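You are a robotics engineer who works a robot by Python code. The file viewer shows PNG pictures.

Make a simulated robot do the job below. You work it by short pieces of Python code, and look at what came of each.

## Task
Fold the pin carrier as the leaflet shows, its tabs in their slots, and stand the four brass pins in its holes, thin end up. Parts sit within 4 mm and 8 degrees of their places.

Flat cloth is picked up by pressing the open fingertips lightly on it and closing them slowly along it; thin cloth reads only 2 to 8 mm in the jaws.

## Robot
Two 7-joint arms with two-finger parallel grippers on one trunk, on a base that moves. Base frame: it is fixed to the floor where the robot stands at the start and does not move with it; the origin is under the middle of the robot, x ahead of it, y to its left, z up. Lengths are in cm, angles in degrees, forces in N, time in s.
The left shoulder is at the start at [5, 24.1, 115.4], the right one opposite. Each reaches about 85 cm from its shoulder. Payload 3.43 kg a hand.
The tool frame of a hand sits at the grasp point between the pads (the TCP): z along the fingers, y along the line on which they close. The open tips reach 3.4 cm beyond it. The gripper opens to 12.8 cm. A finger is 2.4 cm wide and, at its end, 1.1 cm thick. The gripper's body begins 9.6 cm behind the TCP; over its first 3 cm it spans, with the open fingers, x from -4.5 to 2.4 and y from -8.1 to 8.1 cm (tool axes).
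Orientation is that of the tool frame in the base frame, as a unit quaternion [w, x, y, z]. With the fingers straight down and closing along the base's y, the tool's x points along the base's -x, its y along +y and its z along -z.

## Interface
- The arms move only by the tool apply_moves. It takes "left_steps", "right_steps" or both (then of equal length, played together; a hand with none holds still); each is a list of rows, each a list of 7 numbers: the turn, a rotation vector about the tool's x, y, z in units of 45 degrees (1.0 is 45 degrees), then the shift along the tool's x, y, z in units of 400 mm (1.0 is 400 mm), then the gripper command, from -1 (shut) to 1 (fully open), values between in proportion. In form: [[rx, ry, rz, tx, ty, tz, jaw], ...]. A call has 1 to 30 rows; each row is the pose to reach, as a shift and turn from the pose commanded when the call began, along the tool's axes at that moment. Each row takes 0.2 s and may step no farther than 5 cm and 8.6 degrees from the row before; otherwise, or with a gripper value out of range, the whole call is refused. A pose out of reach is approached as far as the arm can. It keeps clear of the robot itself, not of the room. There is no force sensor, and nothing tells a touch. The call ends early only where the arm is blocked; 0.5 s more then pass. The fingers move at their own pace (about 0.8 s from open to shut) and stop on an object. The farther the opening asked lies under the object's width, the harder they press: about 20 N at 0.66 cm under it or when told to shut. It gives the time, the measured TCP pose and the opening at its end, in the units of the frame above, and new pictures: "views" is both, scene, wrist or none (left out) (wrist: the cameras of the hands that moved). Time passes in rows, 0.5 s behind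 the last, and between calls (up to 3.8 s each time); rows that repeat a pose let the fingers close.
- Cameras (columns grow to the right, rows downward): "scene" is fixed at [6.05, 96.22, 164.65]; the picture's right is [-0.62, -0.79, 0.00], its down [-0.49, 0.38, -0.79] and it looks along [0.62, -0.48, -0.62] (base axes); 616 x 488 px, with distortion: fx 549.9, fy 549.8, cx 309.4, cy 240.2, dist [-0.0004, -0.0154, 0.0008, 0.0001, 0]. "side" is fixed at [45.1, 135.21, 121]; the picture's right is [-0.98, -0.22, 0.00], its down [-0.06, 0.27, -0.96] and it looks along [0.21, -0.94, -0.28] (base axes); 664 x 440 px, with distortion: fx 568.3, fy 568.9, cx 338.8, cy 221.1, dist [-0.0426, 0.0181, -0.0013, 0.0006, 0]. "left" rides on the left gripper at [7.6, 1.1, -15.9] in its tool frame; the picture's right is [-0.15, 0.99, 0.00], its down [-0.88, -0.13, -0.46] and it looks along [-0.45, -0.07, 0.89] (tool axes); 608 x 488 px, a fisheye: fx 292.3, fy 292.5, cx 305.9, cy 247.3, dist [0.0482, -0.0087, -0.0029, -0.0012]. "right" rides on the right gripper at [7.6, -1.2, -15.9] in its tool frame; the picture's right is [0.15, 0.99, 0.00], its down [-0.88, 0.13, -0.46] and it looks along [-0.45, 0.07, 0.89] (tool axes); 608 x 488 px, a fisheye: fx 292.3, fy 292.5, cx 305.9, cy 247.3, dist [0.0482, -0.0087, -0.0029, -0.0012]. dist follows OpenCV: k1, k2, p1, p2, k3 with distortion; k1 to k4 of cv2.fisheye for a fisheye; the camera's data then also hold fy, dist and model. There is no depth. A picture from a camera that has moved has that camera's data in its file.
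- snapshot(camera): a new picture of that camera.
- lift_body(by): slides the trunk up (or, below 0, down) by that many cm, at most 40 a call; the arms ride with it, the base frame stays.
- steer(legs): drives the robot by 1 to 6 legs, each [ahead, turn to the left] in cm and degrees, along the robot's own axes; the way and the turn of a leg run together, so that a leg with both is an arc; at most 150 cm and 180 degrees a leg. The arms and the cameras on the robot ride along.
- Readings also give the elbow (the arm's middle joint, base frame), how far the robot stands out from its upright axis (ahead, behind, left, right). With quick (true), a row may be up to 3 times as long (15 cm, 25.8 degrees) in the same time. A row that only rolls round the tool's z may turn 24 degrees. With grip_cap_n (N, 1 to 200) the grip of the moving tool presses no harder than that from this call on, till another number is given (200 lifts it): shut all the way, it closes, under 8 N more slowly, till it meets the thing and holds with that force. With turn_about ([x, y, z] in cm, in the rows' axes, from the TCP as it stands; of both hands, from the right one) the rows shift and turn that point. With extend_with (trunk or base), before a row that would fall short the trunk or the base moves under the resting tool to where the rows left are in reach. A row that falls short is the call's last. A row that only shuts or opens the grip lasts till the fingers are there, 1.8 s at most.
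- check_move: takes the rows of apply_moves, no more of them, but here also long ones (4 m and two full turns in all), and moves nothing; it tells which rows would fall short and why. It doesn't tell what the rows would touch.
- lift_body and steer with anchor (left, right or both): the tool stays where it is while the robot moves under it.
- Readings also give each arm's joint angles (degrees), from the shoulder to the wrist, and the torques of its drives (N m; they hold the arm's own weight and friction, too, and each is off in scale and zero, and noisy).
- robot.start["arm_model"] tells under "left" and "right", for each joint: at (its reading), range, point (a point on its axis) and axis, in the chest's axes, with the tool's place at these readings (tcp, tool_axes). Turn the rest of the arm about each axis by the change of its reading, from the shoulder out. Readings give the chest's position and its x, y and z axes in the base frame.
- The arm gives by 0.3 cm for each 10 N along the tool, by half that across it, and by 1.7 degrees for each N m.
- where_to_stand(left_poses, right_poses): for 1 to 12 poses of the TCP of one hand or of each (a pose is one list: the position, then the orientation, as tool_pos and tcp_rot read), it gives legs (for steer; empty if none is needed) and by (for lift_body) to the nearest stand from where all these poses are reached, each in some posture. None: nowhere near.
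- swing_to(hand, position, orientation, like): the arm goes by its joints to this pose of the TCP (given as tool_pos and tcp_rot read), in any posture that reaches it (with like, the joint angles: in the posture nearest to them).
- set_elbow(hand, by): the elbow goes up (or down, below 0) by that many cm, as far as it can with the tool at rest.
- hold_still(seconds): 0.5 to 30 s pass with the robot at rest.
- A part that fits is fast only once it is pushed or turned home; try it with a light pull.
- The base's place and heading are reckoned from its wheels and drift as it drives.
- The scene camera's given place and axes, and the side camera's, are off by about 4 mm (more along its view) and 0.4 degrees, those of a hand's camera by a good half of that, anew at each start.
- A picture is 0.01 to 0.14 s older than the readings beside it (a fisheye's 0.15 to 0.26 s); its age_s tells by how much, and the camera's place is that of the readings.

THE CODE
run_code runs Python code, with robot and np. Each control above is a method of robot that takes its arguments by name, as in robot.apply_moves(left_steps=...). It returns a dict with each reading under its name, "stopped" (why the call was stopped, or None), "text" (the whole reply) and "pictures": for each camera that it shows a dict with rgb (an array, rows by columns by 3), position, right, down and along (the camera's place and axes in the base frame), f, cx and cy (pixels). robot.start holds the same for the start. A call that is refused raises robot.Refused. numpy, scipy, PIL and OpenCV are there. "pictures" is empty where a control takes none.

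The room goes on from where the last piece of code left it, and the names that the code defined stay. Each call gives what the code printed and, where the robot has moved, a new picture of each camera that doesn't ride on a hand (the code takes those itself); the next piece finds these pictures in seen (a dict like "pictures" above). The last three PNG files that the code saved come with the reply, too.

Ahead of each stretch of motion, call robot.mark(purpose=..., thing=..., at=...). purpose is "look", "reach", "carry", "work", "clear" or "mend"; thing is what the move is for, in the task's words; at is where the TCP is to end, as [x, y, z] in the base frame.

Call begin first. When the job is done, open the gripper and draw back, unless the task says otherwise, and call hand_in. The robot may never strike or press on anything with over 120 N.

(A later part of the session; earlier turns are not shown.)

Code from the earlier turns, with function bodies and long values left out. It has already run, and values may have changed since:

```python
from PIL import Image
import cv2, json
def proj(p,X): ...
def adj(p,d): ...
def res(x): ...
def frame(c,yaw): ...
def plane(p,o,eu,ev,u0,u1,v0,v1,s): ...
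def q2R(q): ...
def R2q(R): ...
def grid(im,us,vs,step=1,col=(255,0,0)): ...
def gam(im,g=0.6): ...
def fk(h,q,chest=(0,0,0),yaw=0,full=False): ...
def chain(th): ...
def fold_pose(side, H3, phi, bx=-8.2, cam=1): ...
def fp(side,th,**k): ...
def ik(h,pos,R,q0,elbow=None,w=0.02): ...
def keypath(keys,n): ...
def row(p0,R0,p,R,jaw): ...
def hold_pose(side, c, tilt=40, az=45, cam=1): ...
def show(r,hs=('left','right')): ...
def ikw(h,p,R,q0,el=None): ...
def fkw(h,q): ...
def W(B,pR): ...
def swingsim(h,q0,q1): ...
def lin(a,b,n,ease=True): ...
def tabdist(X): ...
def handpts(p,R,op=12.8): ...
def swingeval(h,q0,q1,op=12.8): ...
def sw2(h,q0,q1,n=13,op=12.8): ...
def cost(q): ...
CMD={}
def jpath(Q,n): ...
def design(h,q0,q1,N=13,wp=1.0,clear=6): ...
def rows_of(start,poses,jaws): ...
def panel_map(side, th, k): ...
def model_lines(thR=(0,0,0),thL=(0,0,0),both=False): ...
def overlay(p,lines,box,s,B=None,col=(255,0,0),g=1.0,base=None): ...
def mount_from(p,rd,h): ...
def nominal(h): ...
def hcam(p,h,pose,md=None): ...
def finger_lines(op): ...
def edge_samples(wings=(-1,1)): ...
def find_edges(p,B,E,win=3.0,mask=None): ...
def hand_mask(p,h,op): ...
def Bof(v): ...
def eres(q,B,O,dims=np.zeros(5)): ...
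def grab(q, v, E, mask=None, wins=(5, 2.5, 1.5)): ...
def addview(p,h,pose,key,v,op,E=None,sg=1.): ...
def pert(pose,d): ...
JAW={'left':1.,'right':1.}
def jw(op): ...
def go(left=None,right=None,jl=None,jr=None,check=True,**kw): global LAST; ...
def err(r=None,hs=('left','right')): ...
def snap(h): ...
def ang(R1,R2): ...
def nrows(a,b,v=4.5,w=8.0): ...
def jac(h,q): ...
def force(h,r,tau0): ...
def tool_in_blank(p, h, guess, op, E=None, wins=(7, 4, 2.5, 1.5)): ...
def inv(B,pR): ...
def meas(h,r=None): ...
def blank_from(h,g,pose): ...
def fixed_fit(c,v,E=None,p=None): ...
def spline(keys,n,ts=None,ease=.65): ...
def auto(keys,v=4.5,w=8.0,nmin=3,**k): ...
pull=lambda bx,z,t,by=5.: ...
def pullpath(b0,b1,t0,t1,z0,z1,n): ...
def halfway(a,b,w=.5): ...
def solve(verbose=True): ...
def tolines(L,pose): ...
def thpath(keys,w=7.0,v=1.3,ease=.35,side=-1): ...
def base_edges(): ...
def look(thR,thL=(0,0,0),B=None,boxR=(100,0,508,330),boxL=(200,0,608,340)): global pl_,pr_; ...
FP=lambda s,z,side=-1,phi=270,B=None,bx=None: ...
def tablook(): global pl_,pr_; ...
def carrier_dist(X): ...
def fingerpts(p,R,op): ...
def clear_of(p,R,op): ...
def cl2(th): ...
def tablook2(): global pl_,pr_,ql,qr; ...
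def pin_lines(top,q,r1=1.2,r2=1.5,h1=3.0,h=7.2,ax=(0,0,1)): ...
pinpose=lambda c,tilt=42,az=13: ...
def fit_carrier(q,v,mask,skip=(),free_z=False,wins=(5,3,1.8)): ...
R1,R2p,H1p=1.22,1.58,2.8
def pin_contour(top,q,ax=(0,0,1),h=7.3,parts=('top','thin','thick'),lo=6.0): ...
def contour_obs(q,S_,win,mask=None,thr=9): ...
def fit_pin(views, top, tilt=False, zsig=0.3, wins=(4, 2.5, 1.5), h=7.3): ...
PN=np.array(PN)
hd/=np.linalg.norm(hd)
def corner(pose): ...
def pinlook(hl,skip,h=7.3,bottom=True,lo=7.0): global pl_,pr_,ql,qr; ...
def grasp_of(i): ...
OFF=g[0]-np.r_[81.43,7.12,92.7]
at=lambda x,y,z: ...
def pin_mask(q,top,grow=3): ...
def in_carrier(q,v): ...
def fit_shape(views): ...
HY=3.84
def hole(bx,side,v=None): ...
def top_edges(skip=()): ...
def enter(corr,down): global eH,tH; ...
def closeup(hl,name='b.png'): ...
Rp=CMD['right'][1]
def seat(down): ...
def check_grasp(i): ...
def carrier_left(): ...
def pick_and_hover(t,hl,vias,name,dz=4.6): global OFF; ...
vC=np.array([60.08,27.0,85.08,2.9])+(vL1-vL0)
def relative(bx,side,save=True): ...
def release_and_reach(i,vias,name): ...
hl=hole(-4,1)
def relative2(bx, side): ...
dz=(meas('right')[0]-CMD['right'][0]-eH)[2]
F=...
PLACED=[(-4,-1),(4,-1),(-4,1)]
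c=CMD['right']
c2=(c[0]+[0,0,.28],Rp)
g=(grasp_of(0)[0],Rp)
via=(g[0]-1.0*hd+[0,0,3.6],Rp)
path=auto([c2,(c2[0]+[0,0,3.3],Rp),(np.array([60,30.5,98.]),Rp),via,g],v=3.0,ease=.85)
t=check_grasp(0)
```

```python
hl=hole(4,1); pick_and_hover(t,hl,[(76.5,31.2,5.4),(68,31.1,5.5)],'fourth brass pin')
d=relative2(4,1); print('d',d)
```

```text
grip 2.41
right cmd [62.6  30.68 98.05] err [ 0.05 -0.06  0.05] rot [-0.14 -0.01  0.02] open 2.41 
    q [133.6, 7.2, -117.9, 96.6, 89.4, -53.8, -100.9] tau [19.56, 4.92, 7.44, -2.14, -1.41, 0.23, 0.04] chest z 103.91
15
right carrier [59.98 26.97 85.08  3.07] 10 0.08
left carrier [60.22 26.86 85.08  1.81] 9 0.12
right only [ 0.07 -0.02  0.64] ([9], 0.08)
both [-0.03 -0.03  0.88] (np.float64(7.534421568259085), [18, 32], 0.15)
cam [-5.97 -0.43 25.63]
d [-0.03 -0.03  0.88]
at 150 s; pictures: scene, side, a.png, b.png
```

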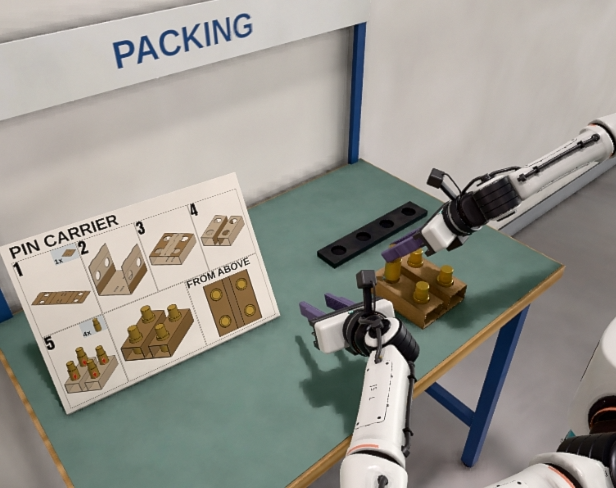

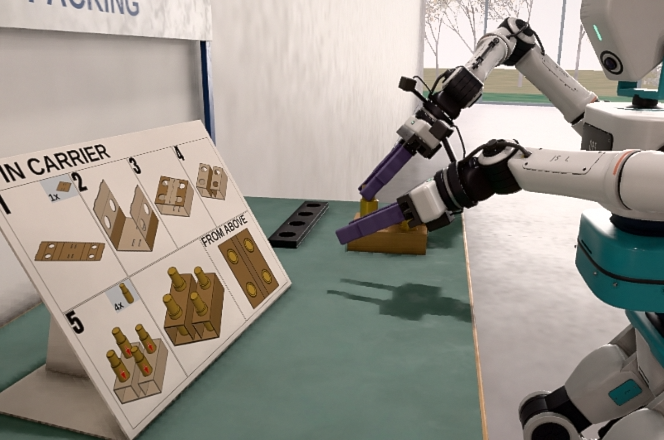

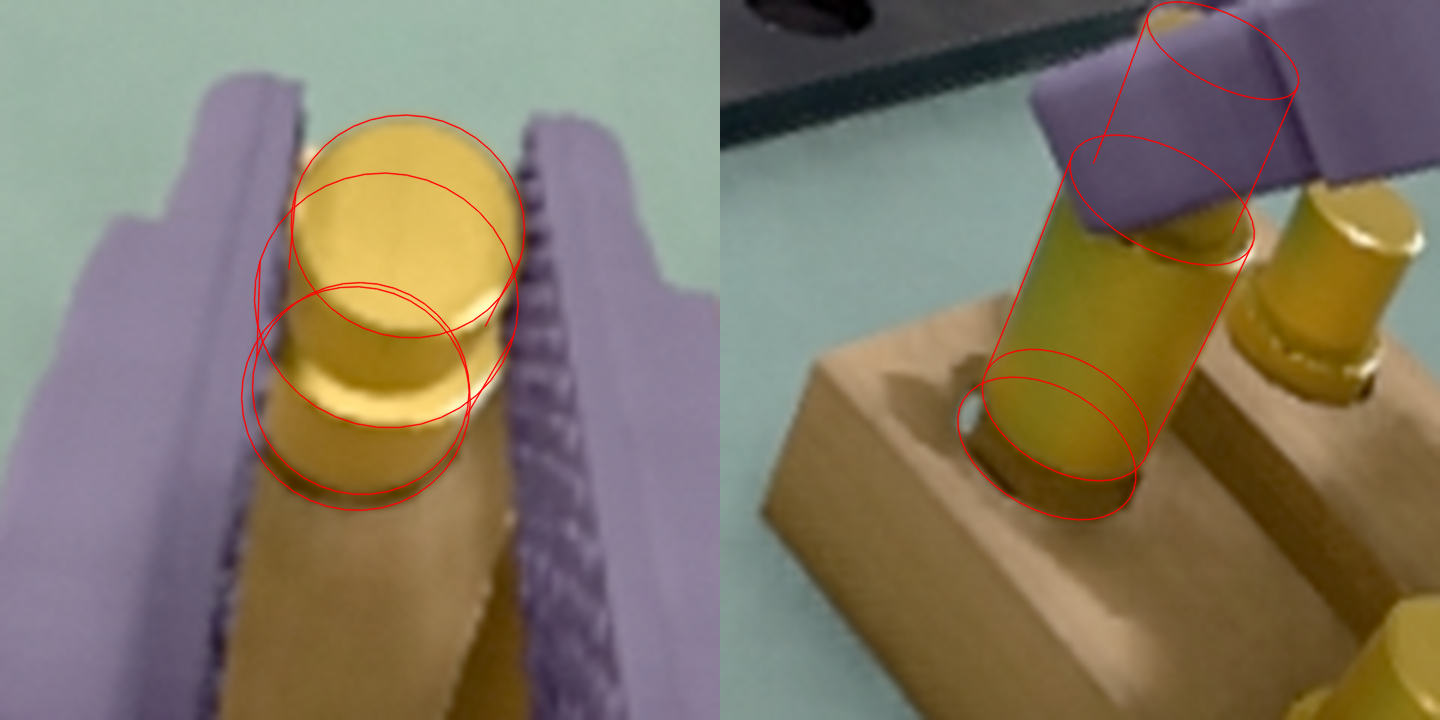

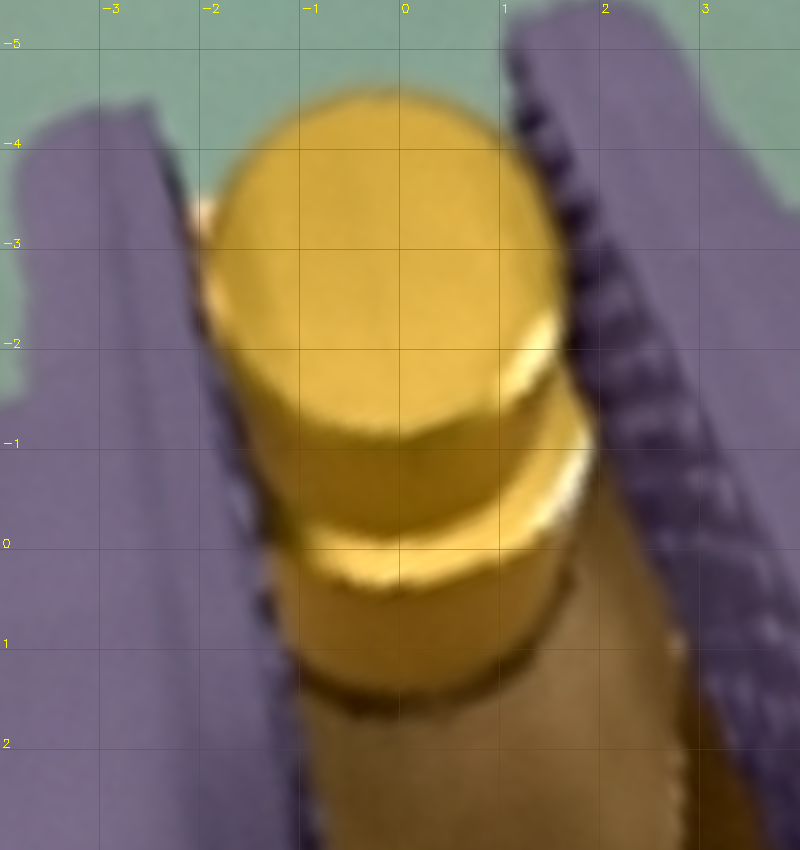

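```python
F=enter([-0.03,0.02],1.4)
dz=(meas('right')[0]-CMD['right'][0]-eH)[2]
if F[2]>-3.5 and dz<.3:
    seat((CMD['right'][0]-OFF)[2]-92.45)
closeup(hl)
```

```text
right cmd [62.57 30.7  96.65] err [ 0.09 -0.05  0.05] rot [-0.34 -0.08 -0.04] open 2.41 
    q [132.6, 6.8, -118.8, 97.9, 86.8, -52.9, -98.2] tau [20.04, 4.68, 7.79, -1.8, -1.02, 0.37, 0.17] chest z 103.92
F [-2.31 -0.06  0.57] dz 1.4210854715202004e-14
right cmd [62.57 30.7  93.2 ] err [ 0.23 -0.14  0.12] rot [-0.2  -0.06 -0.11] open 2.41 
    q [130.3, 5.4, -121.5, 99.6, 81.7, -50.6, -92.7] tau [17.69, 3.79, 6.43, -0.09, -0.69, 0.28, 0.14] chest z 103.99
F [-2.04 -0.28 -4.06] dz 0.06999999999999318 cmd top z 92.45
at 153 s; pictures: scene, side, b.png
```

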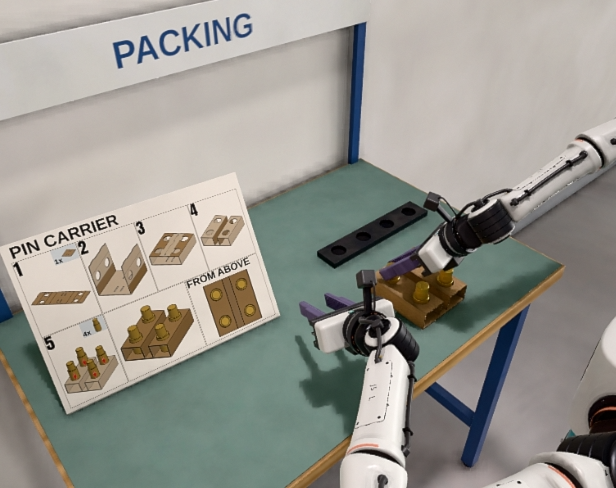

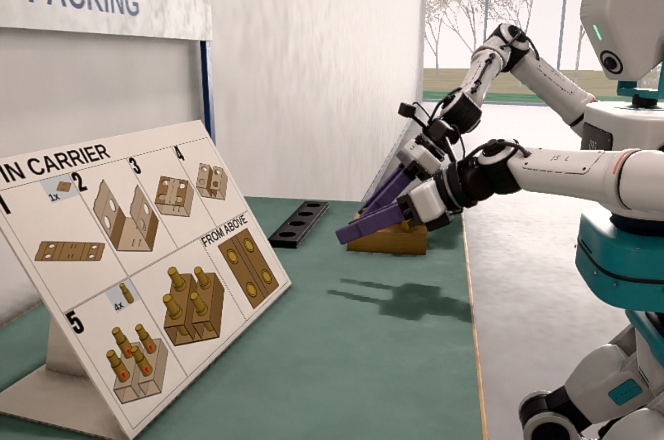

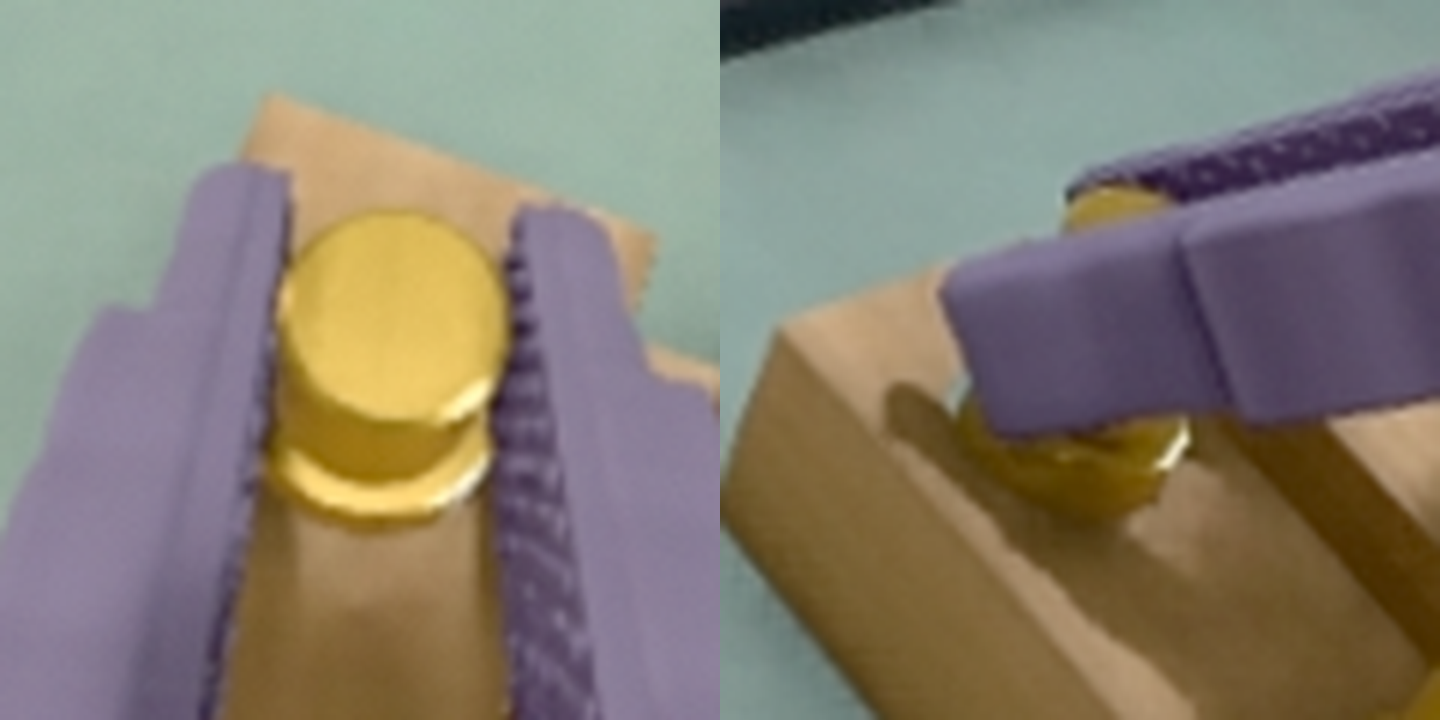

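```python
c=CMD['right']; c2=(c[0]+[0,0,.2],Rp)
endR=(np.array([55,24,104.]),Rp)
pathR=auto([c2,(c2[0]+[0,0,2.2],Rp),(c2[0]+[-.3,-.1,4.6],Rp),endR],v=3)
cl=CMD['left']; endL=(cl[0]+[-5,0,5],cl[1])
n=len(pathR)
print(n,[np.round(p[0],1) for p in pathR])
jr=[jw(4.6)]*2+[jw(4.6) if p[0][2]<c2[0][2]+4.0 else None for p in pathR]
k=[i for i,v in enumerate(jr) if v is None]
for m,i in enumerate(k): jr[i]=jw(4.6)+(1-jw(4.6))*(m+1)/len(k)
pathL=[cl,cl]+lin(cl,endL,n)
jl=[JAW['left']]*2+list(np.linspace(JAW['left'],1,n))
robot.mark(purpose='clear',thing='fourth brass pin and the pin carrier',at=[float(v) for v in endR[0]])
go(right=[c2,c2],jr=jw(4.6))
r=go(left=pathL[2:],right=pathR,jl=jl[2:],jr=jr[2:]);err()
PLACED.append((4,1))
pr_=snap('right');pl_=snap('left')
Image.fromarray(np.hstack([pl_['rgb'],pr_['rgb']])).save('a.png')
```

```text
8 [array([62.6, 30.7, 94.6]), array([62.5, 30.7, 96.5]), array([62.1, 30.5, 98.6]), array([ 61.2,  29.8, 100.4]), array([ 59.7,  28.5, 102. ]), array([ 57.9,  26.8, 103.2]), array([ 56.2,  25.1, 103.8]), array([ 55.,  24., 104.])]
left cmd [ 55.94  51.72 100.68] err [-0.03 -0.05  0.16] rot [-0.   -0.26 -0.2 ] open 12.76 
    q [134.7, 80.4, -117.7, 137.6, 59.2, -52.3, -124.1] tau [6.23, -4.26, 5.91, -1.09, -0.69, 0.46, 0.03] chest z 103.95
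right cmd [ 55.  24. 104.] err [0.05 0.16 0.15] rot [ 0.23 -0.    0.05] open 12.79 
    q [145.6, 22.1, -112.5, 114.3, 96.0, -60.3, -101.3] tau [13.03, 1.42, 5.43, -1.74, -0.93, 0.26, 0.09] chest z 103.95
at 157 s; pictures: scene, side, a.png
```

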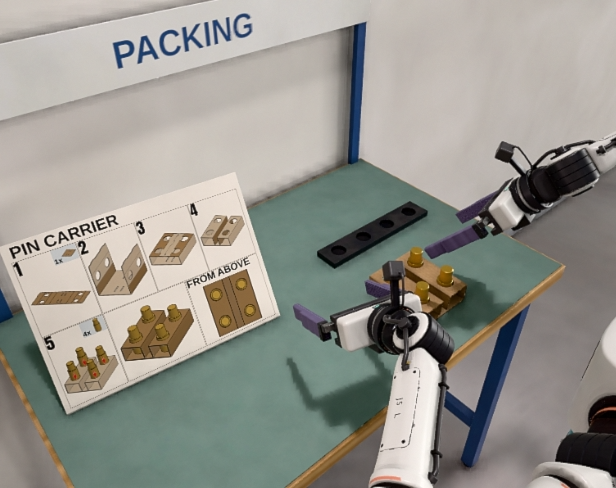

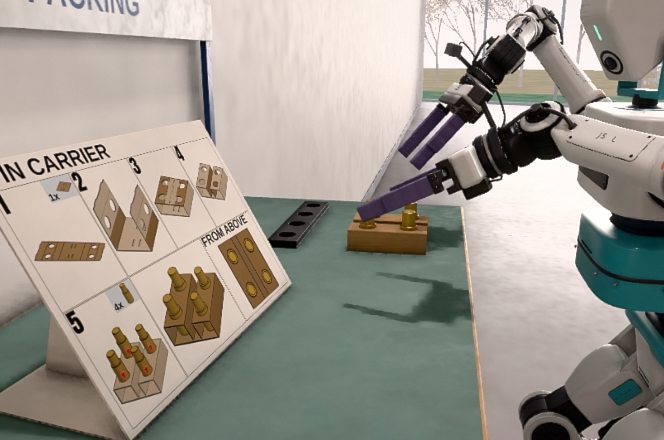

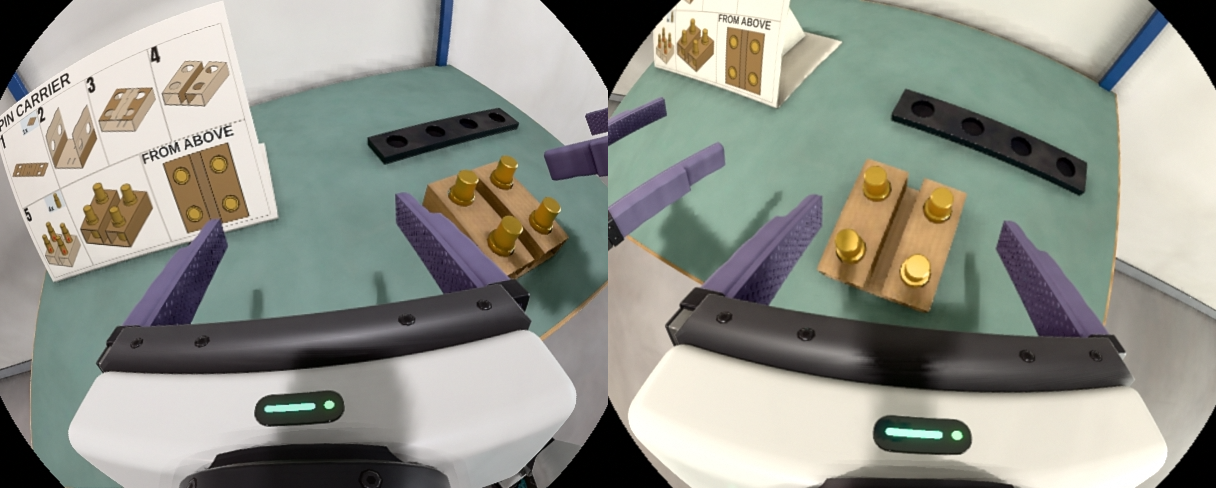

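```python
Q=[];ims=[]
for h,p in(('right',pr_),('left',pl_)):
    q=hcam(p,h,meas(h));m=hand_mask(p,h,12.8)
    for b,s in PLACED: m|=pin_mask(q,hole(b,s)+[0,0,3.5])
    v,n,e=fit_carrier(q,vC,m,skip=PLACED,free_z=False,wins=(4,2.5,1.5));print(h,'carrier',v,n,e);Q.append((in_carrier(q,v),hand_mask(p,h,12.8)))
for b,s in PLACED:
    t0=np.array([b,s*HY,7.5])
    try:
        a=fit_pin([(Q[0][0],Q[0][1],('top',),0),(Q[1][0],Q[1][1],('top',),0)],t0,zsig=1.0,h=7.45,wins=(3,2,1.5));print((b,s),'top minus nominal',a[0]-t0,a[3:])
    except Exception as ex: print(ex)
for (q,_),w in zip(Q,(90,90)):
    c=proj(q,np.array([0,0,4.])).astype(int);L=[]
    for b,s in PLACED: L+=pin_lines(np.array([b,s*HY,7.5]),q,R1,R2p,H1p,7.45)[:1]
    x0=min(int(c[0]-w),608-2*w)
    ims.append(overlay(q,L,(x0,int(c[1]-w),x0+2*w,int(c[1]+w)),4,g=.75))
Image.fromarray(np.hstack(ims)).save('a.png')
sc=snap('scene');sd=snap('side')
Image.fromarray(np.hstack([cv2.resize(sc['rgb'][235:345,360:480],None,fx=6,fy=6,interpolation=cv2.INTER_CUBIC),cv2.resize(sd['rgb'][170:280,330:450],None,fx=6,fy=6,interpolation=cv2.INTER_CUBIC)])).save('b.png')
```

```text
right carrier [60.2  27.   85.08  2.85] 20 0.1
left carrier [60.24 26.82 85.08  1.7 ] 20 0.48
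(-4, -1) top minus nominal [-0.04  0.19  0.43] ([16, 17], 0.26)
(4, -1) top minus nominal [0.08 0.09 0.27] ([15, 17], 0.23)
(-4, 1) top minus nominal [-0.08 -0.05  0.34] ([17, 17], 0.35)
(4, 1) top minus nominal [-0.18  0.02  0.22] ([17, 17], 0.29)
at 157 s; pictures: a.png, b.png
```

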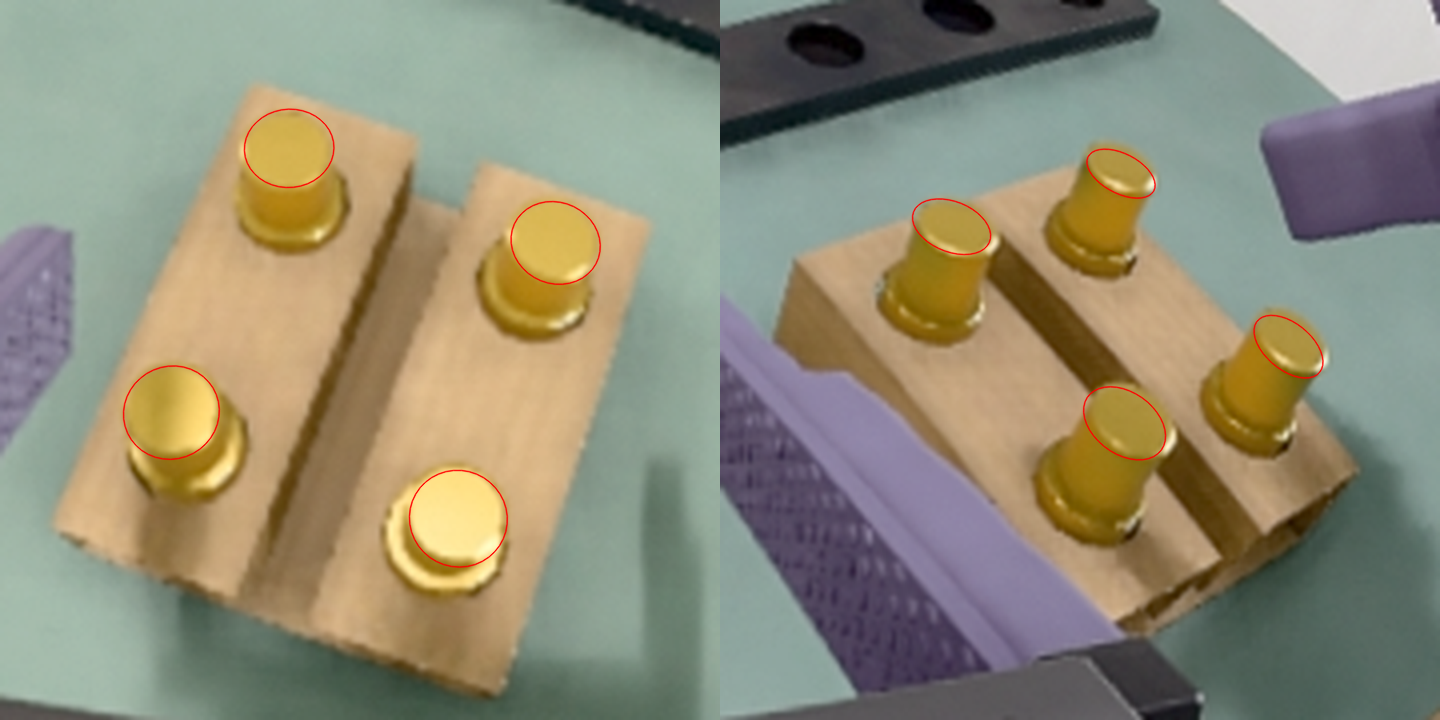

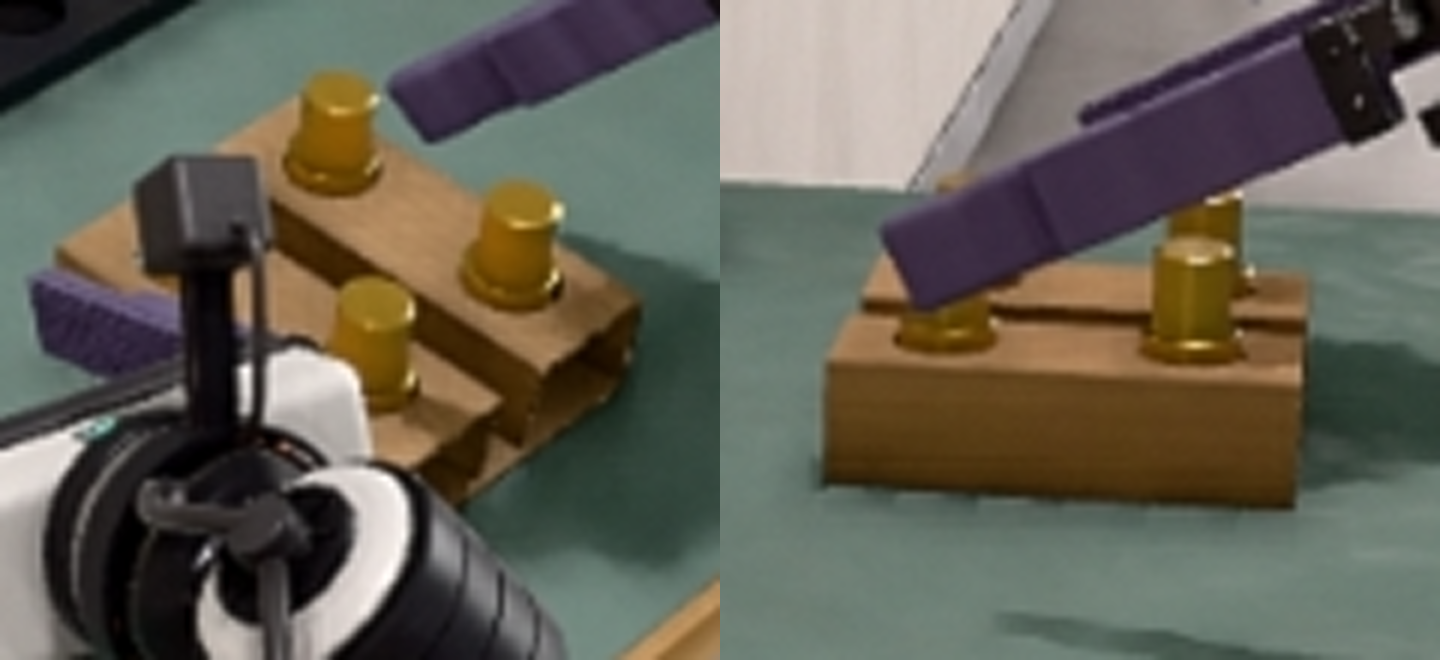

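Request:
hand_in()

```text
Handed in.
```

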